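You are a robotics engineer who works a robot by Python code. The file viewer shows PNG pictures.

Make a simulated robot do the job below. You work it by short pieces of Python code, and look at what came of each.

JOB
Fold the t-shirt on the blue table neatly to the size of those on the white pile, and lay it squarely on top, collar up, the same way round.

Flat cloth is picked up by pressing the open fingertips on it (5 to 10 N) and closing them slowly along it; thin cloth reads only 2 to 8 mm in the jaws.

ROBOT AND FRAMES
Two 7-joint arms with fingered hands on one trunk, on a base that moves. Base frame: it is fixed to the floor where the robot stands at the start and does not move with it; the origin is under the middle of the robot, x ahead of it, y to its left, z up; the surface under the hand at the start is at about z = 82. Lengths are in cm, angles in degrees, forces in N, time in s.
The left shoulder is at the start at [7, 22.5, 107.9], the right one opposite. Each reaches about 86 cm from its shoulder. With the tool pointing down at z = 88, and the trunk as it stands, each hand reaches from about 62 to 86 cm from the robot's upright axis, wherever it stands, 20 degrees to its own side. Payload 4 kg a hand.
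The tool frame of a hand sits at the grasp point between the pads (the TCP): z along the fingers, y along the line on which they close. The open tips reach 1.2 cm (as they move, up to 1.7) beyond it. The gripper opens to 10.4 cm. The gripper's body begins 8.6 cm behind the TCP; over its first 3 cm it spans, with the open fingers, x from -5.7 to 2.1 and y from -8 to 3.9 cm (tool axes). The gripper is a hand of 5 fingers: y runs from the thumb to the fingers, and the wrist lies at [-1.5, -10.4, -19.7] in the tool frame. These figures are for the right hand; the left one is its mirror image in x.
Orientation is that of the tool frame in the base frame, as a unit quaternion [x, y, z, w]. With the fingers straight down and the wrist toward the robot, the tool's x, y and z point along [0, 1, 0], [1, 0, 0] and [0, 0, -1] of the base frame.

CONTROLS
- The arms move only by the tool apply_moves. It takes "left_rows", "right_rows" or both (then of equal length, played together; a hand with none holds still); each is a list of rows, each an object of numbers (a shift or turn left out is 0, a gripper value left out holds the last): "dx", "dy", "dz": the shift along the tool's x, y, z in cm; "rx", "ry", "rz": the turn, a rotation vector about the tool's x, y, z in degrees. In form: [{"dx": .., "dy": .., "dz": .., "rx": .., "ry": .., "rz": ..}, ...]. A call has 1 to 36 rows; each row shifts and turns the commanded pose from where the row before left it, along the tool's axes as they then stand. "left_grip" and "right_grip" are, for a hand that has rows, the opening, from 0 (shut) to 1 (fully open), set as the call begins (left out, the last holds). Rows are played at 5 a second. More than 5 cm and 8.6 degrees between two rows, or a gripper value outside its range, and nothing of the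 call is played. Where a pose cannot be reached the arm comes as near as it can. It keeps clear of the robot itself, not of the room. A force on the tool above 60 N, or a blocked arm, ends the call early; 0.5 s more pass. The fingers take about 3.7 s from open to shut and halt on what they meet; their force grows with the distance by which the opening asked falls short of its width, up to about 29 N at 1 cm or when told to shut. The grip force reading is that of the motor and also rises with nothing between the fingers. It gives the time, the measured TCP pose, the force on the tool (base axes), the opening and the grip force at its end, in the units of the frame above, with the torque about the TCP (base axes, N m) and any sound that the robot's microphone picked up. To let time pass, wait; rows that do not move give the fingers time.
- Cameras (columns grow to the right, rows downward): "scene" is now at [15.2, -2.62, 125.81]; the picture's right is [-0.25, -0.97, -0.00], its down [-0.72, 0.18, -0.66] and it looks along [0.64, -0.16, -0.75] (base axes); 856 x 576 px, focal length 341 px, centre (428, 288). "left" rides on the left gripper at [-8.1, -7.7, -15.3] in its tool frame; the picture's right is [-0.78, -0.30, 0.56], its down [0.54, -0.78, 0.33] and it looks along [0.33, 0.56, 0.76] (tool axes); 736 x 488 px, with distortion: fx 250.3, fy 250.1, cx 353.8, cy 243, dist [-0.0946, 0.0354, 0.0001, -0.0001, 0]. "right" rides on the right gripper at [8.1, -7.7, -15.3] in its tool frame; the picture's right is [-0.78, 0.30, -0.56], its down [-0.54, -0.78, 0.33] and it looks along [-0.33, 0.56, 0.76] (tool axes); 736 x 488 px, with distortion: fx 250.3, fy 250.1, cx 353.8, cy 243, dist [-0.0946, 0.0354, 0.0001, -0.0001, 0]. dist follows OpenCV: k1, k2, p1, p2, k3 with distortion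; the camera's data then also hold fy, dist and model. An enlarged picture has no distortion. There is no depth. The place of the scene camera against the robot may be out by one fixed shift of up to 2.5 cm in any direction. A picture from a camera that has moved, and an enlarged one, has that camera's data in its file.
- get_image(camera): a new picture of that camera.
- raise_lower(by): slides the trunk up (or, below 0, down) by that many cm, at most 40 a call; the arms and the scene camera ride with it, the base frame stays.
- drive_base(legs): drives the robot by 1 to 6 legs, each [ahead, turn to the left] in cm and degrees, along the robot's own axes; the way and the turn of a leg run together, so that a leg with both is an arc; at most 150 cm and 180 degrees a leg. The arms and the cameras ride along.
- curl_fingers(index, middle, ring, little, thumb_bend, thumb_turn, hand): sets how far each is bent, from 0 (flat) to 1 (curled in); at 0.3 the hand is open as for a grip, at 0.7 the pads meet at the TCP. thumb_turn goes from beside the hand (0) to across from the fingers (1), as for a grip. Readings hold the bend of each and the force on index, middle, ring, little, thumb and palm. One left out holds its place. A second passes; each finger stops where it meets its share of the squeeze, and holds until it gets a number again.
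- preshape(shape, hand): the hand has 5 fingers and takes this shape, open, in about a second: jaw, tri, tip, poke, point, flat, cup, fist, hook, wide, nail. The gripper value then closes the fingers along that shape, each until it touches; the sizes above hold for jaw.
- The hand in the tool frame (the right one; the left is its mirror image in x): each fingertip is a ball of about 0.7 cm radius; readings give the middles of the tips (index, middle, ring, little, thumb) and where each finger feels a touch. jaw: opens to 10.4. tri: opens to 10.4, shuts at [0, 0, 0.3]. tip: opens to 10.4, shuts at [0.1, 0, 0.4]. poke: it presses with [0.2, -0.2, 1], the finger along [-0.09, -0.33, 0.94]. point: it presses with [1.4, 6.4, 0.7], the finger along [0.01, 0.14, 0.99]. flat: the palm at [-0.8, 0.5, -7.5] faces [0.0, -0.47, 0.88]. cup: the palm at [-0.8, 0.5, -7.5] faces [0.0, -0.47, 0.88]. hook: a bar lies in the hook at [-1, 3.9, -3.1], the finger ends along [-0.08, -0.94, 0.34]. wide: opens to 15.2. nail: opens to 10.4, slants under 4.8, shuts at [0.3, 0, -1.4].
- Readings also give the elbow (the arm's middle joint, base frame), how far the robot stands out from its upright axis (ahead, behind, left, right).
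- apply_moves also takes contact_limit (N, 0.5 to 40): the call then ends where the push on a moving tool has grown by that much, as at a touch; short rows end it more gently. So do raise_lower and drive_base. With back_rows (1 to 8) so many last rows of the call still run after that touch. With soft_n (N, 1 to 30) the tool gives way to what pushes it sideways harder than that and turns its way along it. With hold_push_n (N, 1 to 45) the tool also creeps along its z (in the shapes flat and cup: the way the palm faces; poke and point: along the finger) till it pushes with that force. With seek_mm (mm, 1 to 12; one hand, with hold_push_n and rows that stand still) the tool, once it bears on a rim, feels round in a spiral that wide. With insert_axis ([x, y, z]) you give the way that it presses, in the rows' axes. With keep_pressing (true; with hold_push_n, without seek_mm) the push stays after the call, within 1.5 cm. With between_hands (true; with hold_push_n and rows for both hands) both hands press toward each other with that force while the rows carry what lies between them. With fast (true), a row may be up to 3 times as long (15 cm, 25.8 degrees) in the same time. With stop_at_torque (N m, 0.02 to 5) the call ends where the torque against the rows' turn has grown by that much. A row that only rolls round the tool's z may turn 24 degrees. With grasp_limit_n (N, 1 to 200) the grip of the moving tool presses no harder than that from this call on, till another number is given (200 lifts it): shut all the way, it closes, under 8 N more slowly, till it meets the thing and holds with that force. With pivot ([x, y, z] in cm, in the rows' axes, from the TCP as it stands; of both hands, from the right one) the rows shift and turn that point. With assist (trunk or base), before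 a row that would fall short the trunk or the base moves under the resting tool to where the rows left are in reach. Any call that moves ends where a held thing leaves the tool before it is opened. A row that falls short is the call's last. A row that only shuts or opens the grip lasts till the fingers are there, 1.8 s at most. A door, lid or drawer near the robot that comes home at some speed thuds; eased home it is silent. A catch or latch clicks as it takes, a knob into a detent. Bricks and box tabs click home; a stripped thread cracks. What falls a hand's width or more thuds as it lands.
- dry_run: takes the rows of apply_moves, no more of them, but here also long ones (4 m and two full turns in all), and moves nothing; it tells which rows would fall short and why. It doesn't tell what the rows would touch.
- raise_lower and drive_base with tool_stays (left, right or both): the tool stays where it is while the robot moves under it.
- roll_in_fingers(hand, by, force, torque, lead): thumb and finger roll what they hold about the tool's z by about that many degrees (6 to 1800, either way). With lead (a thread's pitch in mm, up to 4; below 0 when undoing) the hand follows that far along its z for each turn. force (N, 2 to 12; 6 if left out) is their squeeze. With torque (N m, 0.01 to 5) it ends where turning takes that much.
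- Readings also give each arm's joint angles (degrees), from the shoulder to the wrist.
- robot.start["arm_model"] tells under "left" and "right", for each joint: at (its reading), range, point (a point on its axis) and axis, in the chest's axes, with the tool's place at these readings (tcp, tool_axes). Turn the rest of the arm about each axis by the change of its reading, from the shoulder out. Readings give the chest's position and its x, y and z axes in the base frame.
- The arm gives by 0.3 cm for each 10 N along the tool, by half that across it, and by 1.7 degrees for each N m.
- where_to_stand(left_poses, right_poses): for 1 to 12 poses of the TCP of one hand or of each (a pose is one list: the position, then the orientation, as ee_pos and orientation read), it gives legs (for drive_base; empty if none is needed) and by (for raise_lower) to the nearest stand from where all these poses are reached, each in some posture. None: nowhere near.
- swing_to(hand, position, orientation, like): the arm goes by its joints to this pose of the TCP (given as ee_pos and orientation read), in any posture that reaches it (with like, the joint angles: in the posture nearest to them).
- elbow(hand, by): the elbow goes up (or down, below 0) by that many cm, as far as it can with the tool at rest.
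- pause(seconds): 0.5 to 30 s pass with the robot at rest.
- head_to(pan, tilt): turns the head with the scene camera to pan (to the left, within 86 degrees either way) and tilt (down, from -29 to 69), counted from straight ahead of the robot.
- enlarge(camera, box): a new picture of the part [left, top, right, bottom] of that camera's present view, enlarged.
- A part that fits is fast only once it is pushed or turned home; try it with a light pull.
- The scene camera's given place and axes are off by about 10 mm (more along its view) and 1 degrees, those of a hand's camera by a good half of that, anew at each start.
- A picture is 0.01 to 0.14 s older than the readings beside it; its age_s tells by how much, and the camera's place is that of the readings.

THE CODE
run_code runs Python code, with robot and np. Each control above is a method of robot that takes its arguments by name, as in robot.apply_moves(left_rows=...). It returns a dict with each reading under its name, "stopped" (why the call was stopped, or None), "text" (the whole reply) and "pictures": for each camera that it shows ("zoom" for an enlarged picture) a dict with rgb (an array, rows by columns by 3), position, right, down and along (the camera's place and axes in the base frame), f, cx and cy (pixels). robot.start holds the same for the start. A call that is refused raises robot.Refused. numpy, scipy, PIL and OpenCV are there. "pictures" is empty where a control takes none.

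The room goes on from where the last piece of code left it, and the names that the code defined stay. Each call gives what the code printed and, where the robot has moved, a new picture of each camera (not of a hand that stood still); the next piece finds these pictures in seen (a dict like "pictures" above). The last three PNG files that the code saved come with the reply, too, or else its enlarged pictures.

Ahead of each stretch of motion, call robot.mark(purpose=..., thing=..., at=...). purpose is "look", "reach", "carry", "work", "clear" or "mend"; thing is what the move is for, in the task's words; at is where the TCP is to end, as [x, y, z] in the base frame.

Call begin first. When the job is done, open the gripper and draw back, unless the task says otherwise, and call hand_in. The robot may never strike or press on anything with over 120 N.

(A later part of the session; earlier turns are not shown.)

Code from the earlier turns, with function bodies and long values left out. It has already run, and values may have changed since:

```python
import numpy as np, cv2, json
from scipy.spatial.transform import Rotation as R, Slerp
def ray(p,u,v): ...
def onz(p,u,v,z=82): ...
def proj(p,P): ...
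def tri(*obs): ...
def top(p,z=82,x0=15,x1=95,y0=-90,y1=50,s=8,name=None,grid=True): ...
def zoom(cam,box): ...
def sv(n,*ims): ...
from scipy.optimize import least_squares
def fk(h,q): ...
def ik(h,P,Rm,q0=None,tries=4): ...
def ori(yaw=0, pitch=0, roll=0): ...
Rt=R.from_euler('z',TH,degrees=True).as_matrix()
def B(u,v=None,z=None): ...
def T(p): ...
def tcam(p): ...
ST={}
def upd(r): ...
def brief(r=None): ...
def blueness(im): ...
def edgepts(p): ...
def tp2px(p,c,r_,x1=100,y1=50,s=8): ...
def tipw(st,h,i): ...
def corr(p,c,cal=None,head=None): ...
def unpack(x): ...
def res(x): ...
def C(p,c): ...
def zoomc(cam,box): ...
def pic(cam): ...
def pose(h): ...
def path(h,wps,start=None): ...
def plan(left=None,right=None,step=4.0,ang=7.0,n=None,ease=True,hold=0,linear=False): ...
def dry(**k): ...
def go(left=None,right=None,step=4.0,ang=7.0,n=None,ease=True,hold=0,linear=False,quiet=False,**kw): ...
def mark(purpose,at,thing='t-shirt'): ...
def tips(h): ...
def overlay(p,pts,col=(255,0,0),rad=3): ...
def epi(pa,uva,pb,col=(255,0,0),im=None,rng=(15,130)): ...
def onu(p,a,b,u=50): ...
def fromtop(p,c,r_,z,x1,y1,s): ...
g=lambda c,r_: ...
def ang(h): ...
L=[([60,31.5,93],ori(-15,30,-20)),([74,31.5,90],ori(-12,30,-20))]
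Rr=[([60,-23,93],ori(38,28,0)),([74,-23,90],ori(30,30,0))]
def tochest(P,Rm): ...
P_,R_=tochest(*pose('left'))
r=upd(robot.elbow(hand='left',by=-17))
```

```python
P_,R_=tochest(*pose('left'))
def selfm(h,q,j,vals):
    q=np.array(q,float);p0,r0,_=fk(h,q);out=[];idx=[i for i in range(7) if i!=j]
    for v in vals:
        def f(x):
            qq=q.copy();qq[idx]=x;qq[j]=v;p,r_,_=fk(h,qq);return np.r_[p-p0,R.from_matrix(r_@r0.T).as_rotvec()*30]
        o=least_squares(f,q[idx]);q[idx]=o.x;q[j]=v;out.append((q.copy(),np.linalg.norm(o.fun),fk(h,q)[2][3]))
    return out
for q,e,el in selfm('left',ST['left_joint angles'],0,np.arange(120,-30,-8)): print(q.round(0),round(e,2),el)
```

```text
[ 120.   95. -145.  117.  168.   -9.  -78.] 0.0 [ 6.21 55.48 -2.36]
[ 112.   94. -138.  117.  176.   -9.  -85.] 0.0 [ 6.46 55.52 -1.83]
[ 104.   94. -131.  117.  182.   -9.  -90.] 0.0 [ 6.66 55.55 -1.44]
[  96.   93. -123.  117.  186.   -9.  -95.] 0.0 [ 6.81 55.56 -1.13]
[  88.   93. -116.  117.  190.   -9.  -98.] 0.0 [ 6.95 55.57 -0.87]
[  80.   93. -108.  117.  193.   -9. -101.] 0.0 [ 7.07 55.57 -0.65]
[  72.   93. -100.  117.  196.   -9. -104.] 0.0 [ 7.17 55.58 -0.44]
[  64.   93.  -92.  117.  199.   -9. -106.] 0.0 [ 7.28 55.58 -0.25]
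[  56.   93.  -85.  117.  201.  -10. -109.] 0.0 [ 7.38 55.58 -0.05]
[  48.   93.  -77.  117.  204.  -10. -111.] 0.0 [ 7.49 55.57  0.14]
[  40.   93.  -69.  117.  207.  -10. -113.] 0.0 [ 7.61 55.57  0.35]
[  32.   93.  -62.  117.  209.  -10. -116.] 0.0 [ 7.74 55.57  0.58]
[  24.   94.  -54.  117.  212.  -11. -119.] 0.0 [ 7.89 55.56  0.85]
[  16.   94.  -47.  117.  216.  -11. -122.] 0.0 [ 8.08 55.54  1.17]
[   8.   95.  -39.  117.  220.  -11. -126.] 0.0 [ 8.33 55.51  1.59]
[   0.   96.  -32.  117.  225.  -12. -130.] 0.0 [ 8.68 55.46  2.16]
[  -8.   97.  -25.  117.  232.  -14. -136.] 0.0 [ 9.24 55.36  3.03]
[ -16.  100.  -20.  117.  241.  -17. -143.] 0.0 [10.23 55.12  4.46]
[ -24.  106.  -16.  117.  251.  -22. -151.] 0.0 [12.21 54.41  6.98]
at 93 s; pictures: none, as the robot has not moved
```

```python
qa=np.array(ST['left_joint angles'])
def jsim(h,qa,qb,n=11):
    out=[]
    for t in np.linspace(0,1,n):
        p,r_,pts=fk(h,qa+(qb-qa)*t);out.append(p)
    return np.array(out)
for q0 in ([-18,52,18,117,92,-40,-20],[-30,70,20,117,100,-20,-20],[10,60,-20,110,80,-30,0]):
  for tgt in ([45.75,31.7,100.6],[56,31.5,97]):
    P_,R_=tochest(tgt,ori(-18,30,-20));e,q=ik('left',P_,R_,q0,tries=1)
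    J=jsim('left',qa,q);dev=J-(J[0]+np.linspace(0,1,11)[:,None]*(J[-1]-J[0]))
    print(q.round(0),round(e,2),'dev',dev.min(0),dev.max(0))
for o1 in (ori(-25,50,-15),ori(-35,35,-10),ori(-20,20,0),ori(-10,45,0),ori(-30,20,-10)):
    print(o1[:,2]);r=robot.dry_run(**plan(left=[([48,31.6,101],o1),([60,31.5,96],o1),([74,31.5,90],ori(-20,30,-15))],step=2.5));print(r['text'].split('\n')[0])
```

```text
[-18.  52.  18. 117.  92. -40. -20.] 0.0 dev [  0.   -16.14   0.  ] [1.4  0.   4.89]
[ 10.  54. -11.  96.  97. -34. -27.] 0.0 dev [ 0.   -9.02  0.  ] [2.12 0.01 5.08]
[-22.  58.  17. 117.  97. -34. -21.] 0.0 dev [  0.   -13.91   0.  ] [1.25 0.   3.66]
[ 13.  60. -19.  96. 104. -28. -29.] 0.0 dev [ 0.   -6.58  0.  ] [1.9  0.39 3.97]
[-24.  62.  16. 117. 101. -29. -23.] 0.0 dev [  0.   -12.02   0.  ] [1.16 0.   2.81]
[ 10.  54. -12.  96.  97. -34. -27.] 0.0 dev [ 0.   -8.96  0.  ] [2.11 0.02 5.05]
[ 0.56 -0.55 -0.62]
left hand would fall short: row 2, 3, 4, 5, 6, 7, 8, 9, 10, 11, 12 (row 2: joint 3, 5 at its end (1 is at the shoulder); short by 0.4 cm and 4.0 degrees; another posture of the arm reaches the last pose; with assist the robot looks for a place from which the rows are in reach)
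[ 0.36 -0.47 -0.81]
left hand would fall short: row 2, 3, 4, 5, 6, 7, 8, 9, 10, 11, 12, 13, 14, 15 (row 2: joint 3, 5 at its end (1 is at the shoulder); short by 0.5 cm and 2.0 degrees; another posture of the arm reaches the last pose; with assist the robot looks for a place from which the rows are in reach)
[ 0.32 -0.12 -0.94]
every row is in reach
[ 0.7  -0.12 -0.71]
left hand would fall short: row 3 (row 3: joint 3, 5 at its end (1 is at the shoulder); short by 0.4 cm and 5.0 degrees; another posture of the arm reaches the last pose; with assist the robot looks for a place from which the rows are in reach)
[ 0.2  -0.32 -0.93]
every row is in reach
at 93 s; pictures: scene
```

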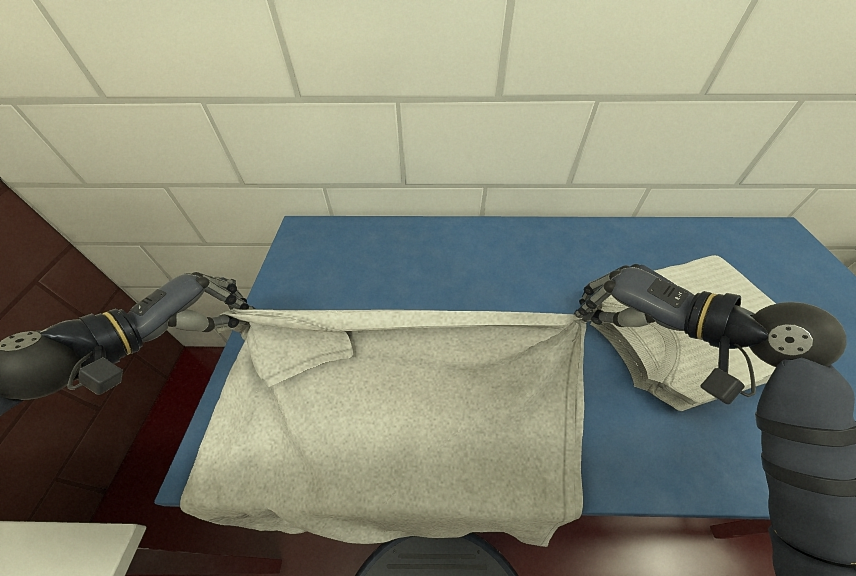

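```python
o1=ori(-22,20,0)
L=[([48,31.6,100.5],o1),([60,31.5,95],o1),([72,31.5,91],ori(-20,28,-10))];Rr=[([48,-22.8,100],None),([60,-23,95],ori(38,28,0)),([72,-23,91],ori(30,30,0))]
d=dry(left=L,right=Rr,step=2.0)
if d['text'].startswith('every'):
    mark('work',[72,31.5,91])
    r=go(left=L,right=Rr,step=2.0)
    print(T(ST['left_elbow']))
```

```text
18 rows: every row is in reach
left fingertips at the last pose, as now bent (base frame): [[78.5, 0.1, 91.0], [79.4, 1.6, 90.5], [80.5, 3.0, 90.5], [83.8, 2.2, 93.2], [77.9, 1.4, 90.3]]
right fingertips at the last pose, as now bent (base frame): [[58.0, -48.3, 90.7], [57.9, -50.1, 90.6], [57.8, -51.8, 90.8], [57.5, -53.3, 92.2], [57.1, -49.0, 90.3]]
t 98.1 stopped None base [-1.13, 0.39, -22.1] chest [-1.11, 0.57, 125.06]
left [71.93 31.09 91.1 ] F [-0.22 -2.05 -0.4 ] w 0.0 gf 29.3 ff [0.0, 0.0, 0.0, 0.0, 0.1, 0.0] q [79.4, 42.3, -119.0, 53.5, 38.9, 21.6, 68.1]
right [ 71.98 -22.97  91.  ] F [ 1.37  1.12 -0.5 ] w 0.0 gf 28.7 ff [0.0, 0.0, 0.0, 0.0, 0.0, 0.0] q [34.0, 15.2, -1.3, 64.8, 59.4, -46.8, -50.5]
[ 30.27  43.86 119.4 ]
at 98 s; pictures: scene, right, left
```

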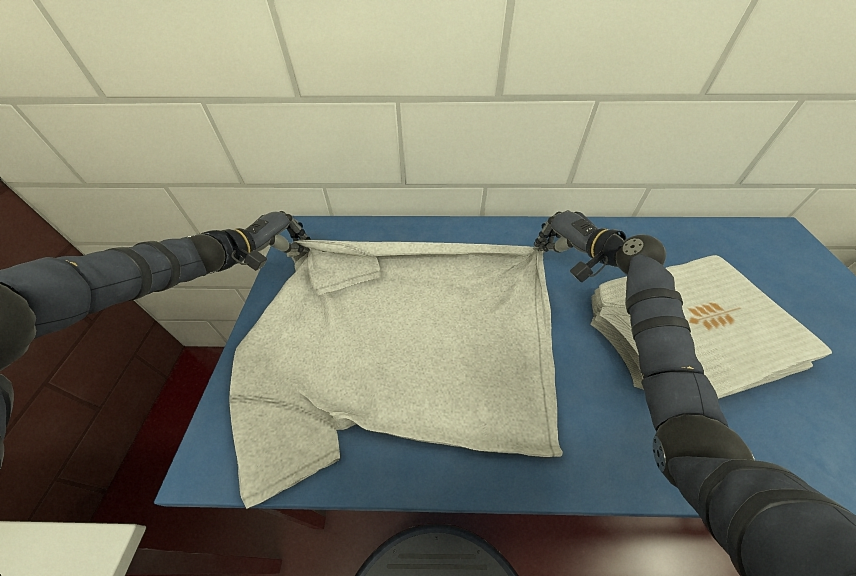

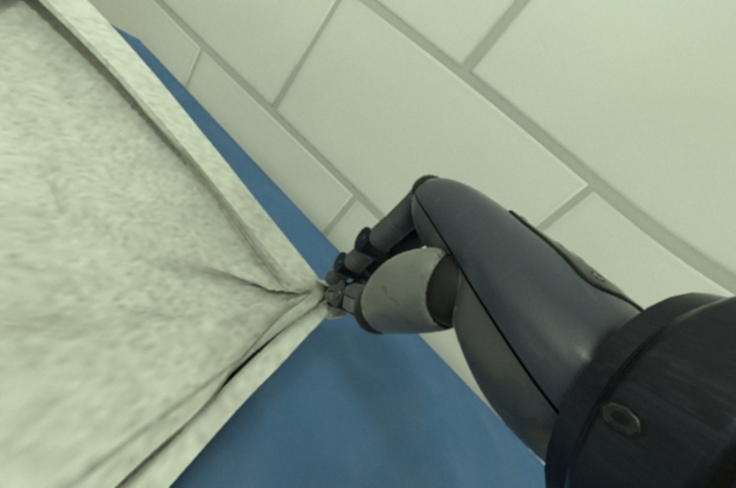

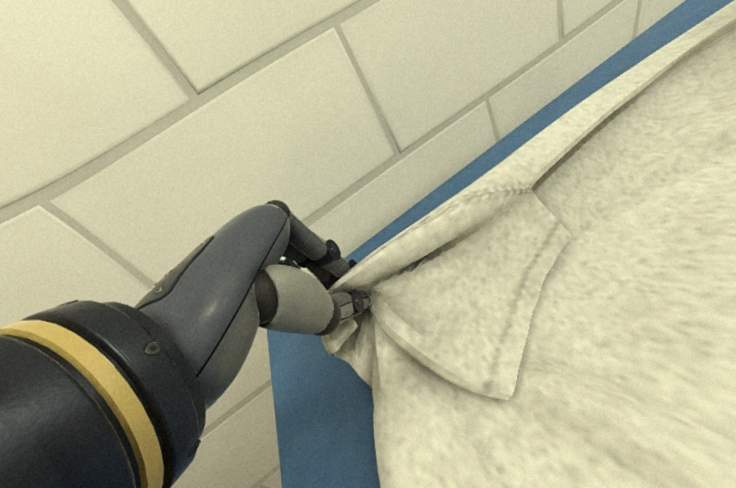

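```python
Zs=zoomc('scene',[180,210,620,520])
top(Zs,82.4,x0=15,x1=95,y0=-40,y1=50,s=11,name='a.png')
sv('b.png',zoomc('scene',[215,215,395,400]),zoomc('left',[280,230,480,440]))
```

```text
at 99 s; pictures: a.png, b.png
```

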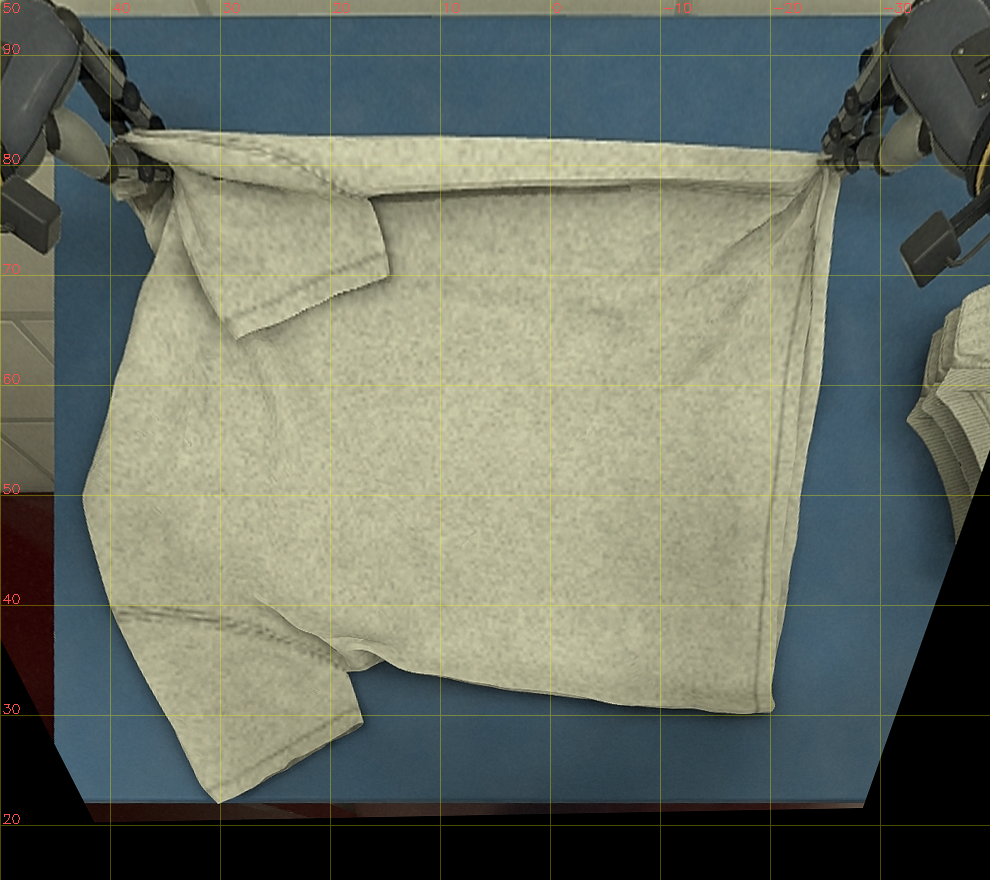

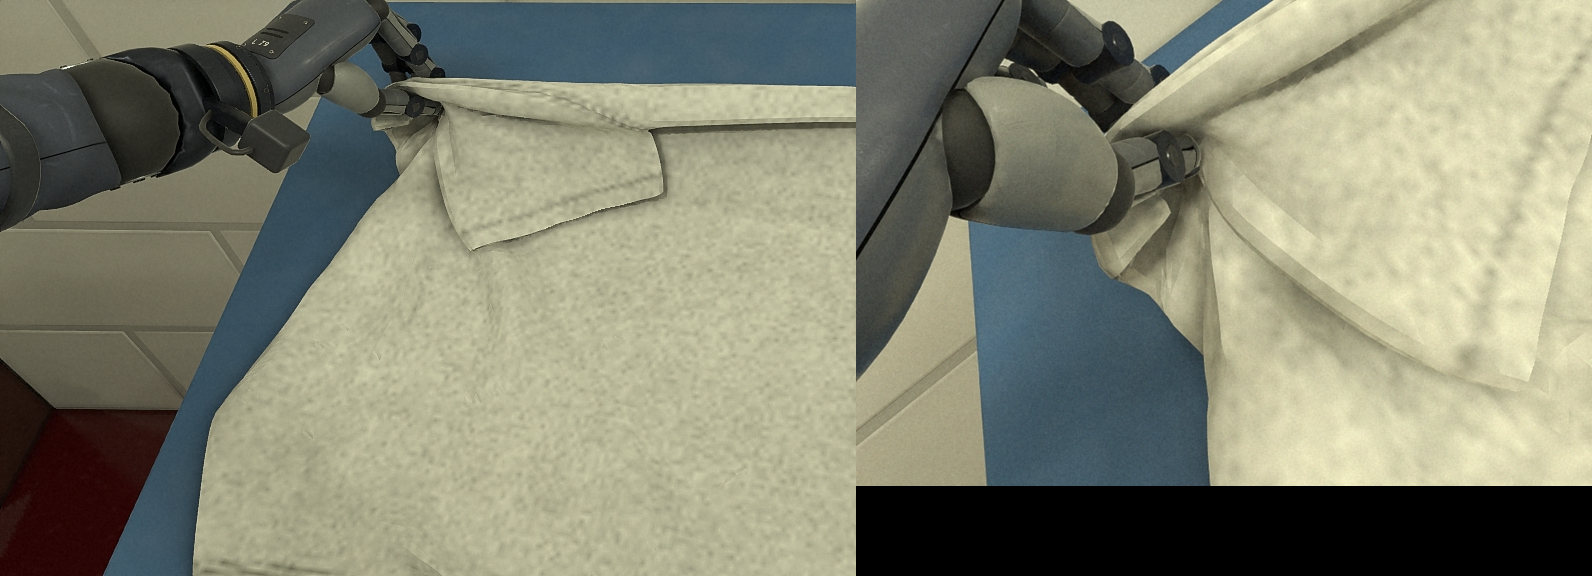

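```python
mark('work',[76,31.5,85.5])
L=[([76,31.5,85.5],ori(-20,28,-10))];Rr=[([74.5,-23.5,86],ori(30,30,0))]
dry(left=L,right=Rr,step=1.5)
r=go(left=L,right=Rr,step=1.5)
mark('clear',[70,36,100])
r=upd(robot.apply_moves(left_rows=[{'dx':0}]*3,left_grip=0.45));brief(r)
r=go(left=[([75,34,91],None),([68,37,101],ori(-20,20,-5))],step=2.5)
Zs=zoomc('scene',[180,210,620,520])
top(Zs,82.4,x0=15,x1=95,y0=-40,y1=50,s=11,name='a.png')
sv('b.png',zoomc('scene',[215,215,395,400]))
```

```text
7 rows: left hand would fall short: row 7 (row 7: joint 4 at its end (1 is at the shoulder); short by 0.7 cm and 0.0 degrees; the last pose is in reach with the trunk moved by -5.0 cm; with assist the robot looks for a place from which the rows are in reach)
left fingertips at the last pose, as now bent (base frame): [[82.2, -1.3, 85.4], [83.1, 0.2, 85.0], [84.2, 1.5, 85.0], [87.6, 0.7, 87.7], [81.6, 0.0, 84.7]]
right fingertips at the last pose, as now bent (base frame): [[60.1, -49.8, 85.7], [60.1, -51.6, 85.6], [59.9, -53.3, 85.8], [59.6, -54.8, 87.2], [59.2, -50.6, 85.4]]
t 100.5 stopped None base [-1.13, 0.39, -22.1] chest [-1.1, 0.61, 125.17]
left [75.63 31.43 85.97] F [ 2.11 -1.93 -0.9 ] w 0.0 gf 28.9 ff [0.0, 0.0, 0.0, 0.1, 0.0, 0.0] q [64.2, 17.9, -124.1, 1.7, 32.9, 42.8, 87.4]
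right [ 74.57 -23.43  85.97] F [-0.23  0.55 -0.9 ] w 0.0 gf 29.2 ff [0.0, 0.1, 0.1, 0.0, 0.0, 0.0] q [40.7, 12.6, 0.4, 44.3, 69.1, -41.8, -69.3]
t 102.1 stopped None base [-1.13, 0.39, -22.1] chest [-1.1, 0.57, 125.16]
left [75.64 31.51 86.  ] F [ 2.19 -0.82 -1.1 ] w 4.79 gf 0.0 ff [0.0, 0.0, 0.1, 0.0, 0.0, 0.1] q [64.2, 18.0, -124.1, 1.8, 32.9, 42.8, 87.3]
right [ 74.55 -23.51  85.95] F [-0.03 -1.21 -1.  ] w 0.0 gf 28.9 ff [0.0, 0.0, 0.0, 0.0, 0.0, 0.0] q [40.5, 12.6, 0.3, 44.6, 68.9, -41.8, -69.0]
t 104.6 stopped None base [-1.13, 0.39, -22.1] chest [-1.11, 0.58, 125.17]
left [ 67.98  37.01 100.98] F [ 2.05 -0.22 -1.  ] w 4.79 gf 0.0 ff [0.0, 0.0, 0.1, 0.0, 0.1, 0.0] q [106.8, 52.1, -138.4, 71.9, 3.1, 14.6, 107.6]
right [ 74.54 -23.49  85.97] F [ 1.97 -0.04 -2.1 ] w 0.0 gf 29.1 ff [0.0, 0.0, 0.0, 0.1, 0.0, 0.1] q [40.6, 12.6, 0.3, 44.6, 68.9, -41.7, -69.1]
at 105 s; pictures: scene, right, left, a.png, b.png
```

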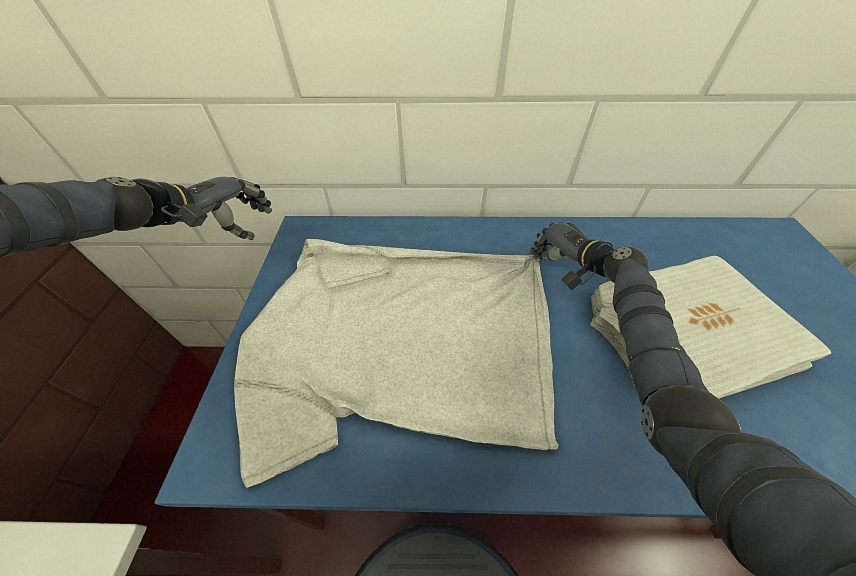

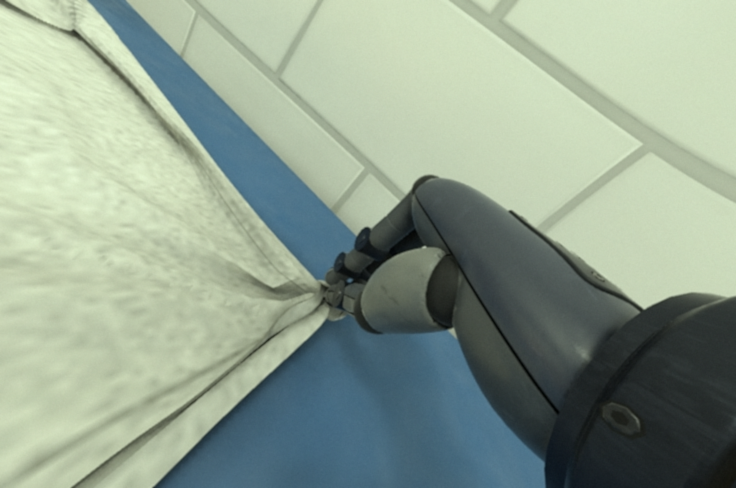

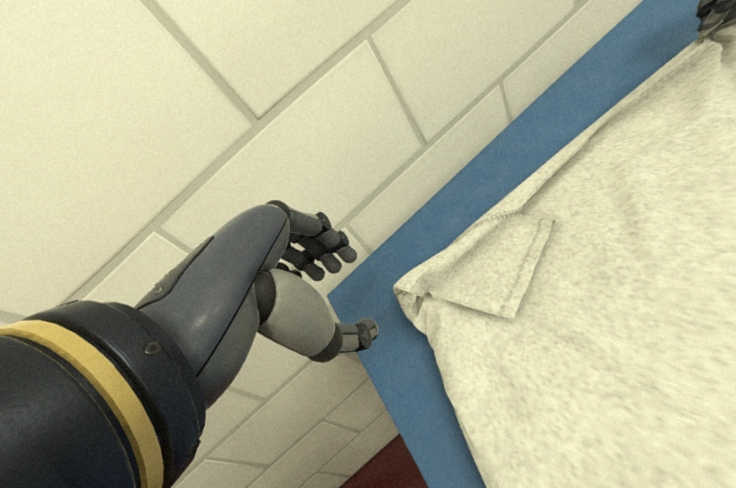

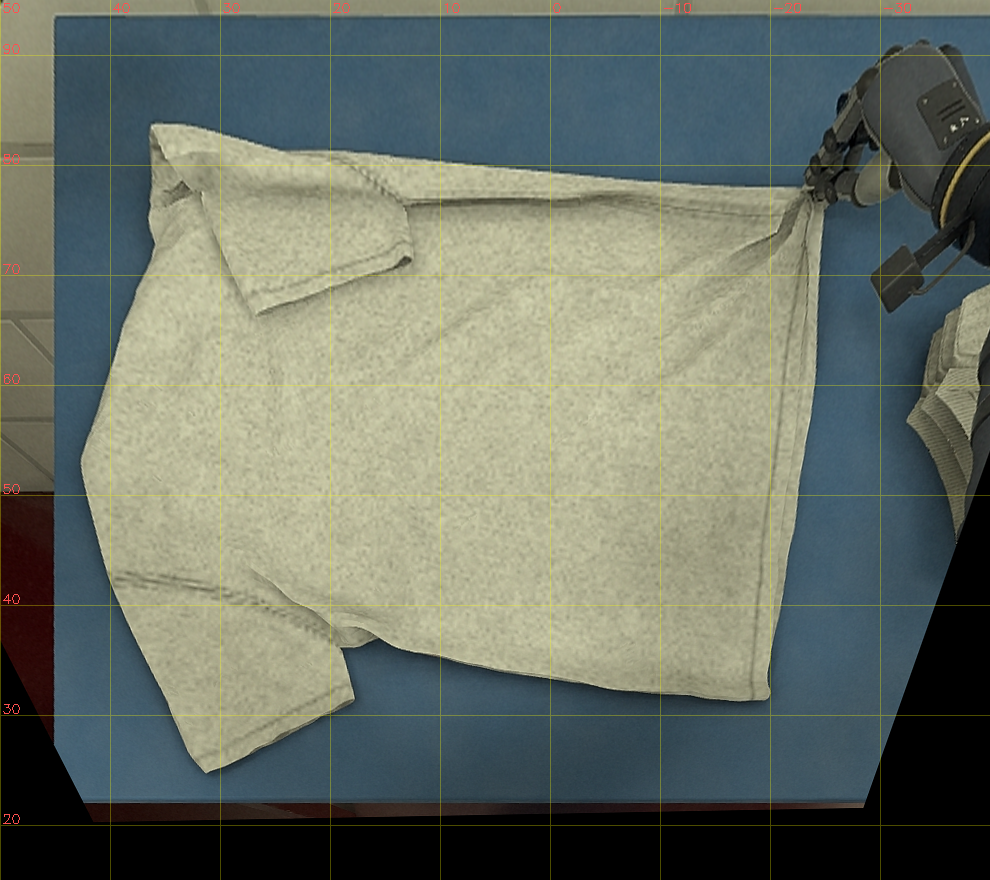

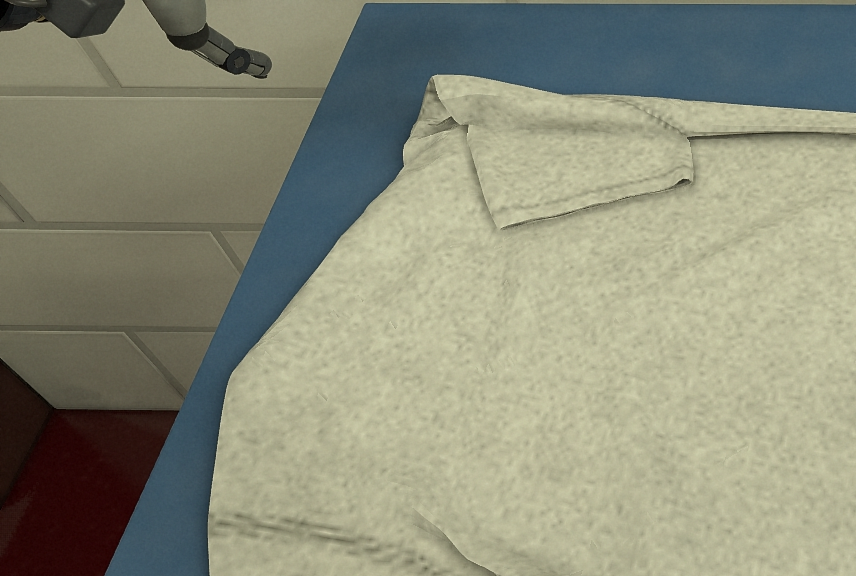

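```python
Zl=zoomc('left',[375,215,535,375]);Zs2=zoomc('scene',[270,228,360,298])
sv('a.png',Zl,Zs2);sv('b.png',zoomc('left',[370,250,600,488]))
```

```text
at 105 s; pictures: a.png, b.png
```

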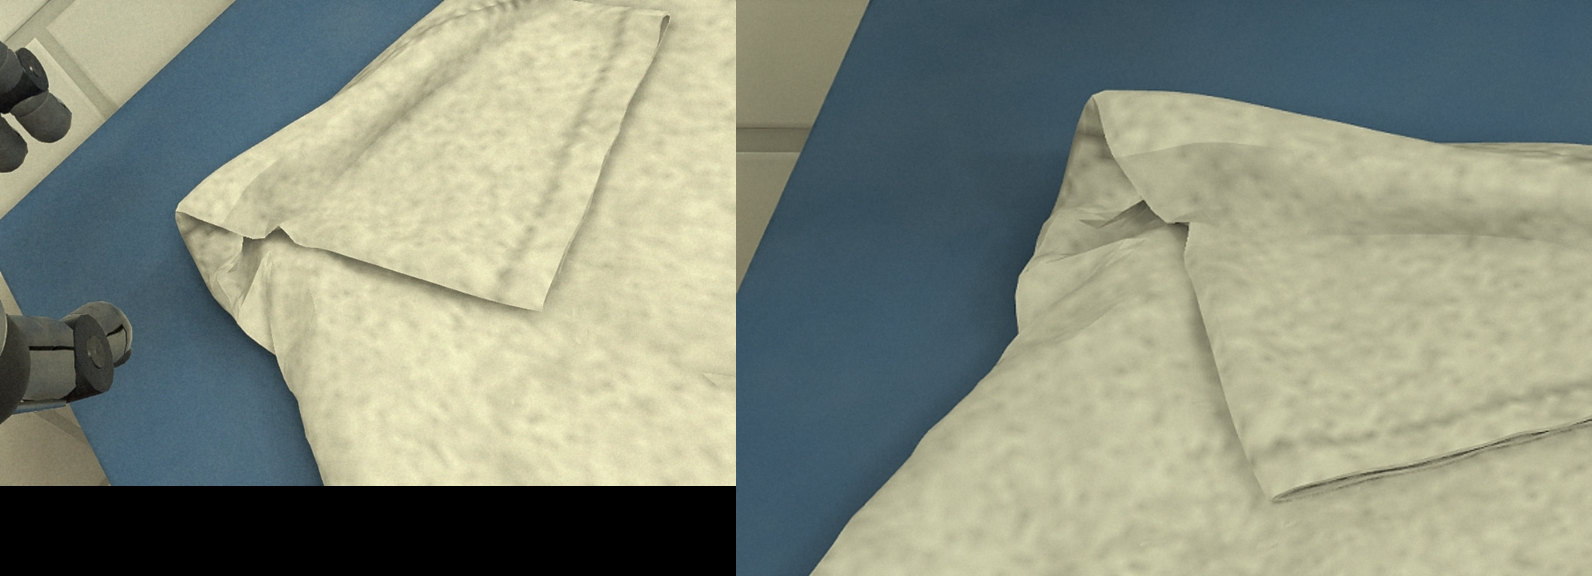

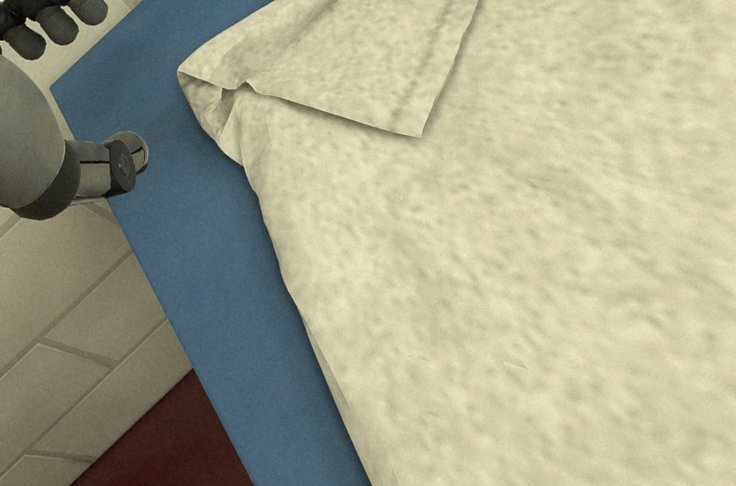

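```python
print(tri((Zl,177,210),(Zs2,361,94)),tri((Zl,283,228),(Zs2,451,224)),tri((Zl,543,310),(Zs2,538,501)),tri((Zl,275,355),(Zs2,282,337)),tri((Zl,245,238),(Zs2,409,201)))
ia=Zs2['rgb'].copy();ib=Zl['rgb'].copy()
for uv,c in [((450,93),(255,0,0)),((550,108),(0,255,0)),((700,142),(0,0,255)),((335,150),(255,0,255))]:
    cv2.circle(ia,uv,4,c,1);ib=epi(Zs2,uv,Zl,c,ib)
sv('a.png',ia,ib)
```

```text
(array([79.43, 34.03, 86.08]), [0.02, 0.02]) (array([75.67, 30.87, 84.19]), [0.02, 0.02]) (array([65.88, 26.46, 82.83]), [0.01, 0.01]) (array([71.7 , 35.28, 83.35]), [0.02, 0.02]) (array([76.88, 32.49, 84.  ]), [0.0, 0.0])
at 105 s; pictures: a.png
```

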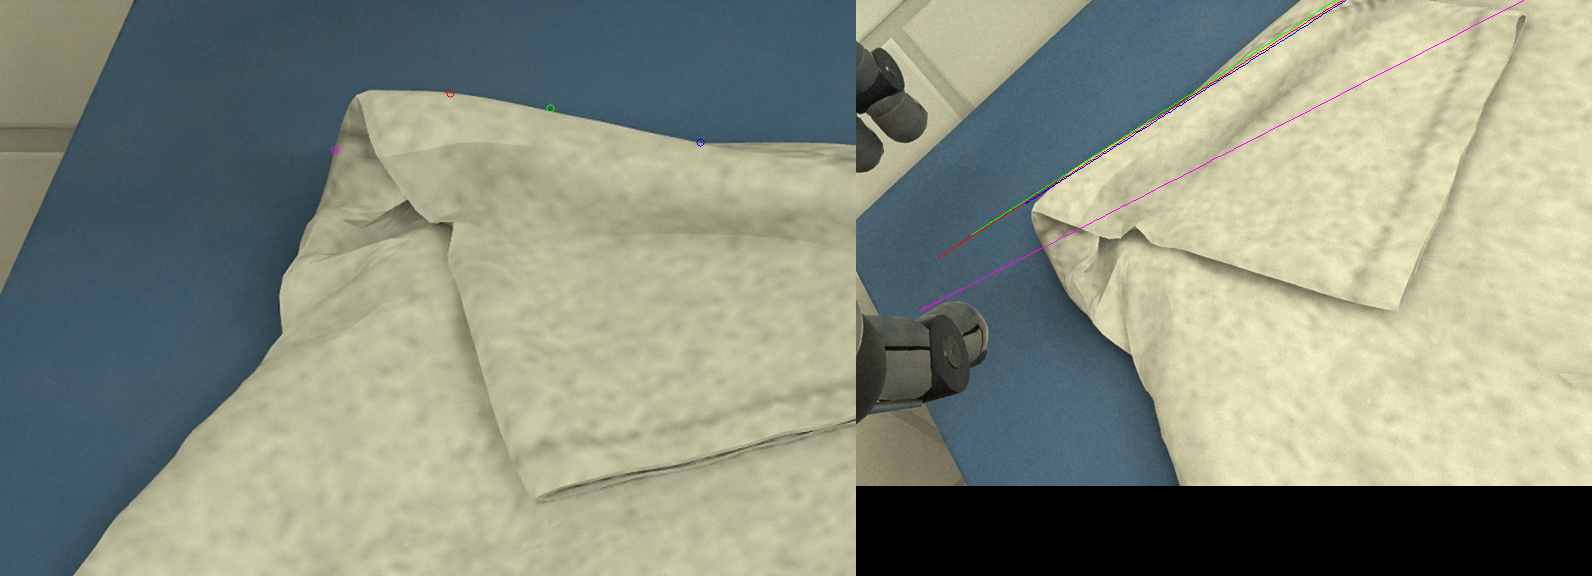

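```python
def quat(Rm): return [float(x) for x in R.from_matrix(Rt@Rm).as_quat()]
def swing(h,P,Rm,q0):
    P_,R_=tochest(P,Rm);e,q=ik(h,P_,R_,q0,tries=1);print('like',q.round(0),round(e,2))
    r=upd(robot.swing_to(hand=h,position=[float(x) for x in B(P)],orientation=quat(Rm),like=[float(x) for x in q]));brief(r);return r
c=T(ST['chest position']);A=Rt.T@np.array(ST['chest axes']).T
for dz in (-8,-12):
  for P in ([79,32.3,84.6],[80,35,97],[66,33,86]):
    e,q=ik('left',A.T@(np.array(P)-c-[0,0,dz]),A.T@ori(-8,5,-15),[40,25,-20,60,70,-40,-20],tries=1);print(dz,P,round(e,2),q.round(0),fk('left',q)[2][3]+c+[0,0,dz])
P_,R_=A.T@(np.array([78,33,93])-c-[0,0,-12]),A.T@ori(-8,5,-15)
e,qb=ik('left',P_,R_,[40,25,-20,60,70,-40,-20],tries=1)
P_,R_=A.T@(pose('left')[0]-c-[0,0,-12]),A.T@pose('left')[1]
e2,qa=ik('left',P_,R_,ST['left_joint angles'],tries=1);print(qa,qb,e,e2)
print(jsim('left',qa,qb)@A.T+c+[0,0,-12])
```

```text
-8 [79, 32.3, 84.6] 2.15 [ 73.  17. -34.   7.  73. -46. -34.] [ 36.83  30.96 109.6 ]
-8 [80, 35, 97] 2.18 [ 84.  19. -30.   7.  63. -57. -28.] [ 37.32  32.33 115.79]
-8 [66, 33, 86] 0.0 [ 44.  41. -30.  71.  65. -57.   1.] [24.74 43.5  99.96]
-12 [79, 32.3, 84.6] 1.48 [ 77.  17. -31.   7.  68. -50. -31.] [ 37.2   31.12 107.59]
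-12 [80, 35, 97] 2.14 [ 88.  18. -19.   7.  51. -60. -27.] [ 37.33  32.34 113.78]
-12 [66, 33, 86] 0.0 [ 45.  40. -25.  74.  62. -64.   2.] [25.37 43.24 96.36]
[ 115.53   57.02 -126.31   74.37  -45.12   26.34  152.94] [ 84.3   17.35 -20.79   7.2   54.32 -58.84 -27.6 ] 0.10756134767177002 0.00014946318254333642
[[ 67.97  37.01 100.98]
 [ 74.31  35.39 110.72]
 [ 78.62  35.63 120.06]
 [ 81.17  38.03 127.46]
 [ 82.54  42.13 131.46]
 [ 83.29  46.71 131.16]
 [ 83.7   50.11 126.57]
 [ 83.68  50.8  118.68]
 [ 82.89  47.96 109.23]
 [ 81.    41.7  100.14]
 [ 77.91  32.97  93.01]]
at 105 s; pictures: none, as the robot has not moved
```

```python
for q,e,el in selfm('left',ST['left_joint angles'],2,np.arange(-135,-20,12)): print(q.round(0),round(e,2),el)
c2=c+A@[6,0,-6]
P_,R_=A.T@(pose('left')[0]+A@[6,0,-6]-c2),A.T@pose('left')[1]
qa=np.array(ST['left_joint angles'])
for q0 in ([60,40,-60,70,70,-40,20],[80,50,-90,70,70,-20,40]):
    e,qb=ik('left',A.T@(np.array([78,33,93])-c2),A.T@ori(-8,8,-15),q0,tries=1);print(qb.round(0),e);print((jsim('left',qa,qb,6)@A.T+c2))
```

```text
[ 105.   53. -135.   72.   -5.   15.  114.] 0.0 [27.55 48.08  4.1 ]
[  99.   56. -123.   72.  -29.   16.  132.] 0.0 [26.71 48.98  1.95]
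[  92.   58. -111.   72.  -46.   19.  144.] 0.0 [26.05 49.53 -0.11]
[ 84.  59. -99.  72. -59.  22. 151.] 0.0 [25.52 49.82 -2.11]
[ 77.  59. -87.  72. -68.  26. 156.] 0.0 [25.11 49.87 -4.08]
[ 70.  59. -75.  72. -76.  30. 158.] 0.0 [24.79 49.7  -6.09]
[ 62.  57. -63.  72. -83.  34. 160.] 0.0 [24.57 49.29 -8.19]
[ 56.  55. -51.  72. -90.  39. 160.] 0.0 [ 24.47  48.58 -10.42]
[ 50.  51. -39.  72. -96.  44. 160.] 0.0 [ 24.52  47.45 -12.81]
[  45.   46.  -27.   72. -104.   50.  158.] 0.0 [ 24.82  45.76 -15.33]
[ 60.  38. -44.  56.  73. -53.  -4.] 0.00038096734931609164
[[ 73.92  37.05  94.91]
 [ 81.09  34.38 100.1 ]
 [ 84.64  34.49 102.32]
 [ 84.9   35.37 100.68]
 [ 82.38  34.98  96.67]
 [ 77.99  33.    93.  ]]
[ 76.  45. -81.  56.  99. -39.  -2.] 0.000919688053347595
[[73.92 37.05 94.91]
 [79.4  37.01 98.32]
 [82.19 38.27 99.2 ]
 [82.45 38.79 97.5 ]
 [80.75 37.04 94.69]
 [77.99 33.   93.  ]]
at 105 s; pictures: none, as the robot has not moved
```

```python
mark('mend',[78,33,93])
r=upd(robot.drive_base(legs=[[6,0]],tool_stays='right'));brief(r)
r=upd(robot.raise_lower(by=-6,tool_stays='right'));brief(r)
r=swing('left',[78.5,33.5,92],ori(-8,6,-15),[76,45,-81,56,99,-39,-2])
Zl=zoomc('left',[280,200,500,400]);Zs2=zoomc('scene',[220,200,380,320])
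sv('a.png',overlay(Zl,[[79,32.3,84.6],[79.43,34.03,86.08]]),overlay(Zs2,[[79,32.3,84.6],[79.43,34.03,86.08]]))
```

```text
t 106.5 stopped None base [4.48, -1.96, -22.1] chest [4.41, -1.67, 125.09]
left [ 73.94  37.09 100.99] F [ 1.66 -0.6  -0.5 ] w 4.79 gf 0.1 ff [0.1, 0.0, 0.0, 0.1, 0.1, 0.1] q [107.0, 52.1, -138.6, 71.8, 3.2, 14.8, 107.6]
right [ 74.5  -23.5   86.01] F [ 1.16  0.6  -1.8 ] w 0.0 gf 29.6 ff [0.0, 0.0, 0.0, 0.0, 0.0, 0.1] q [26.4, 14.5, 1.5, 67.2, 62.8, -44.8, -56.8]
t 108.1 stopped None base [4.47, -1.96, -22.1] chest [4.42, -1.69, 119.08]
left [73.98 37.1  95.02] F [ 1.53 -0.55  0.1 ] w 4.79 gf 0.0 ff [0.0, 0.1, 0.0, 0.0, 0.0, 0.0] q [107.2, 51.9, -138.9, 71.7, 3.9, 14.9, 107.1]
right [ 74.54 -23.51  86.04] F [ 1.88  0.68 -1.4 ] w 0.0 gf 29.1 ff [0.0, 0.1, 0.0, 0.0, 0.0, 0.0] q [27.7, 16.3, 1.1, 76.2, 56.7, -50.4, -45.2]
like [ 71.  41. -68.  50.  92. -46.  -5.] 0.0
t 111.2 stopped None base [4.47, -1.96, -22.1] chest [4.43, -1.69, 119.12]
left [78.47 33.46 91.92] F [ 2.29  0.75 -0.3 ] w 4.79 gf 0.1 ff [0.0, 0.0, 0.1, 0.0, 0.0, 0.0] q [70.9, 41.0, -68.3, 50.3, 92.2, -45.4, -5.4]
right [ 74.49 -23.51  86.01] F [ 1.7   0.61 -0.8 ] w 0.0 gf 29.3 ff [0.0, 0.1, 0.0, 0.1, 0.0, 0.0] q [27.6, 16.3, 1.1, 76.2, 56.7, -50.4, -45.3]
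at 111 s; pictures: scene, left, a.png
```

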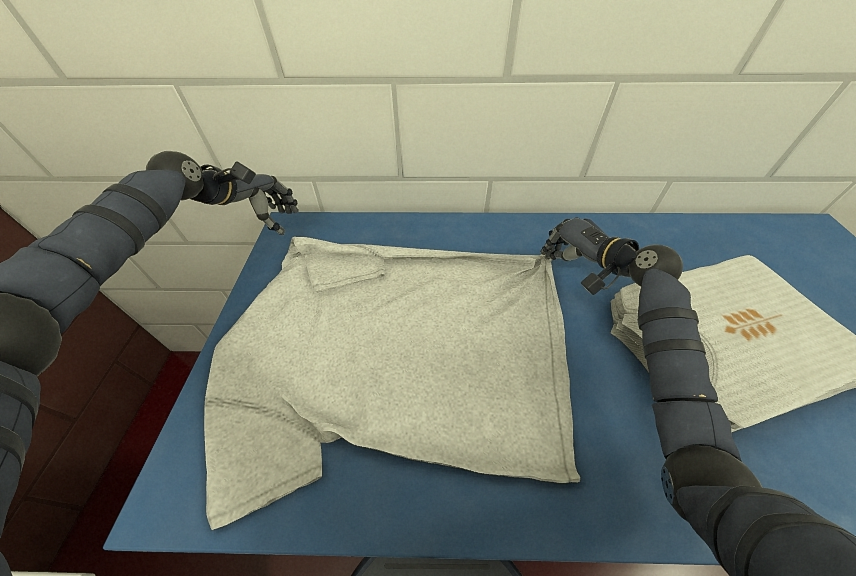

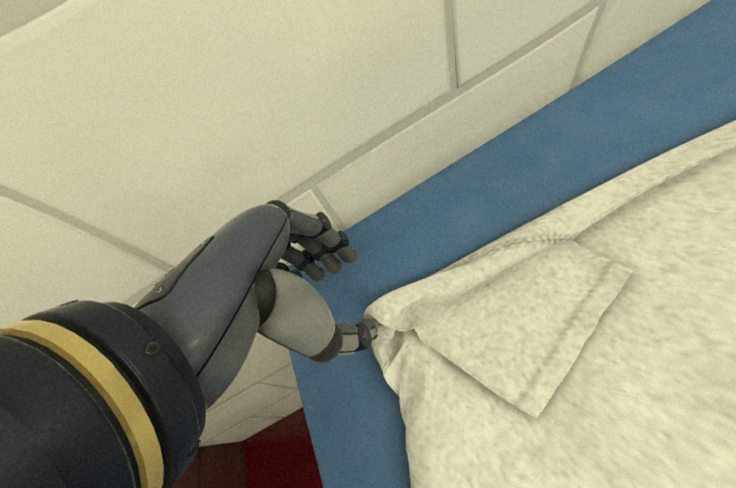

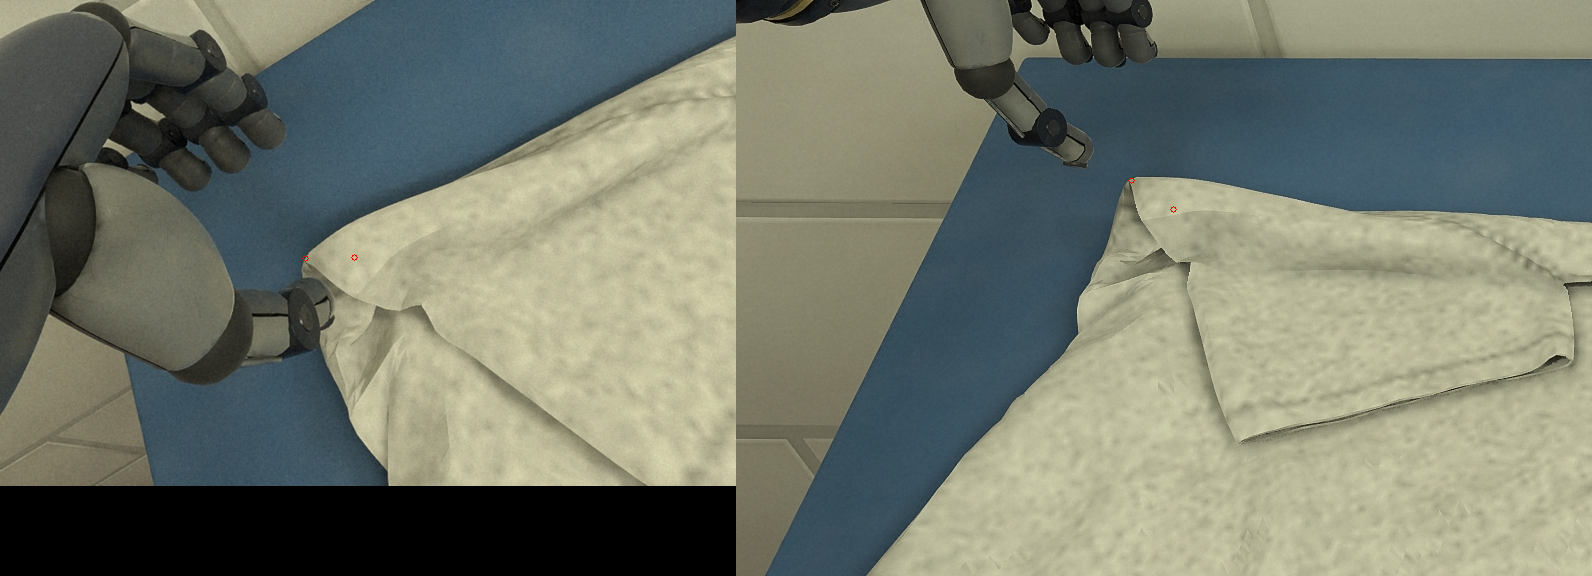

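```python
mark('mend',[79,32.2,84.9])
r=go(left=[([79.1,32.2,84.9],ori(-8,3,-15))],step=1.8)
sv('a.png',zoomc('left',[280,200,500,400]),zoomc('scene',[220,200,380,320]))
r=upd(robot.apply_moves(left_rows=[{'dx':0}]*3,left_grip=0.0));brief(r);print(r['left_fingertips'])
sv('b.png',zoomc('left',[280,200,500,400]),zoomc('scene',[220,200,380,320]))
```

```text
t 112.9 stopped None base [4.47, -1.96, -22.1] chest [4.43, -1.7, 119.12]
left [79.15 32.23 85.02] F [0.74 0.31 0.7 ] w 4.79 gf 0.2 ff [0.1, 0.0, 0.0, 0.0, 0.0, 0.0] q [67.1, 32.4, -66.2, 36.7, 93.6, -43.9, -13.8]
right [ 74.5  -23.52  86.01] F [ 2.19 -0.05 -0.7 ] w 0.0 gf 28.6 ff [0.0, 0.0, 0.0, 0.0, 0.0, 0.0] q [27.6, 16.3, 1.1, 76.2, 56.7, -50.4, -45.3]
t 116.0 stopped None base [4.47, -1.96, -22.1] chest [4.43, -1.69, 119.12]
left [79.09 32.27 84.97] F [ 0.67 -0.04 -0.3 ] w 0.0 gf 28.7 ff [0.0, 0.0, 0.1, 0.0, 0.0, 0.1] q [67.0, 32.5, -66.3, 37.0, 93.6, -43.8, -13.7]
right [ 74.5  -23.51  86.02] F [ 2.15  0.04 -0.6 ] w 0.0 gf 29.2 ff [0.0, 0.0, 0.1, 0.0, 0.1, 0.0] q [27.6, 16.3, 1.1, 76.2, 56.7, -50.4, -45.3]
[[-0.58, 0.62, 0.51], [0.64, 0.48, 0.49], [2.91, -0.05, 0.04], [4.2, 0.12, -1.36], [-0.09, -0.78, 0.39]]
at 116 s; pictures: scene, left, a.png, b.png
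```

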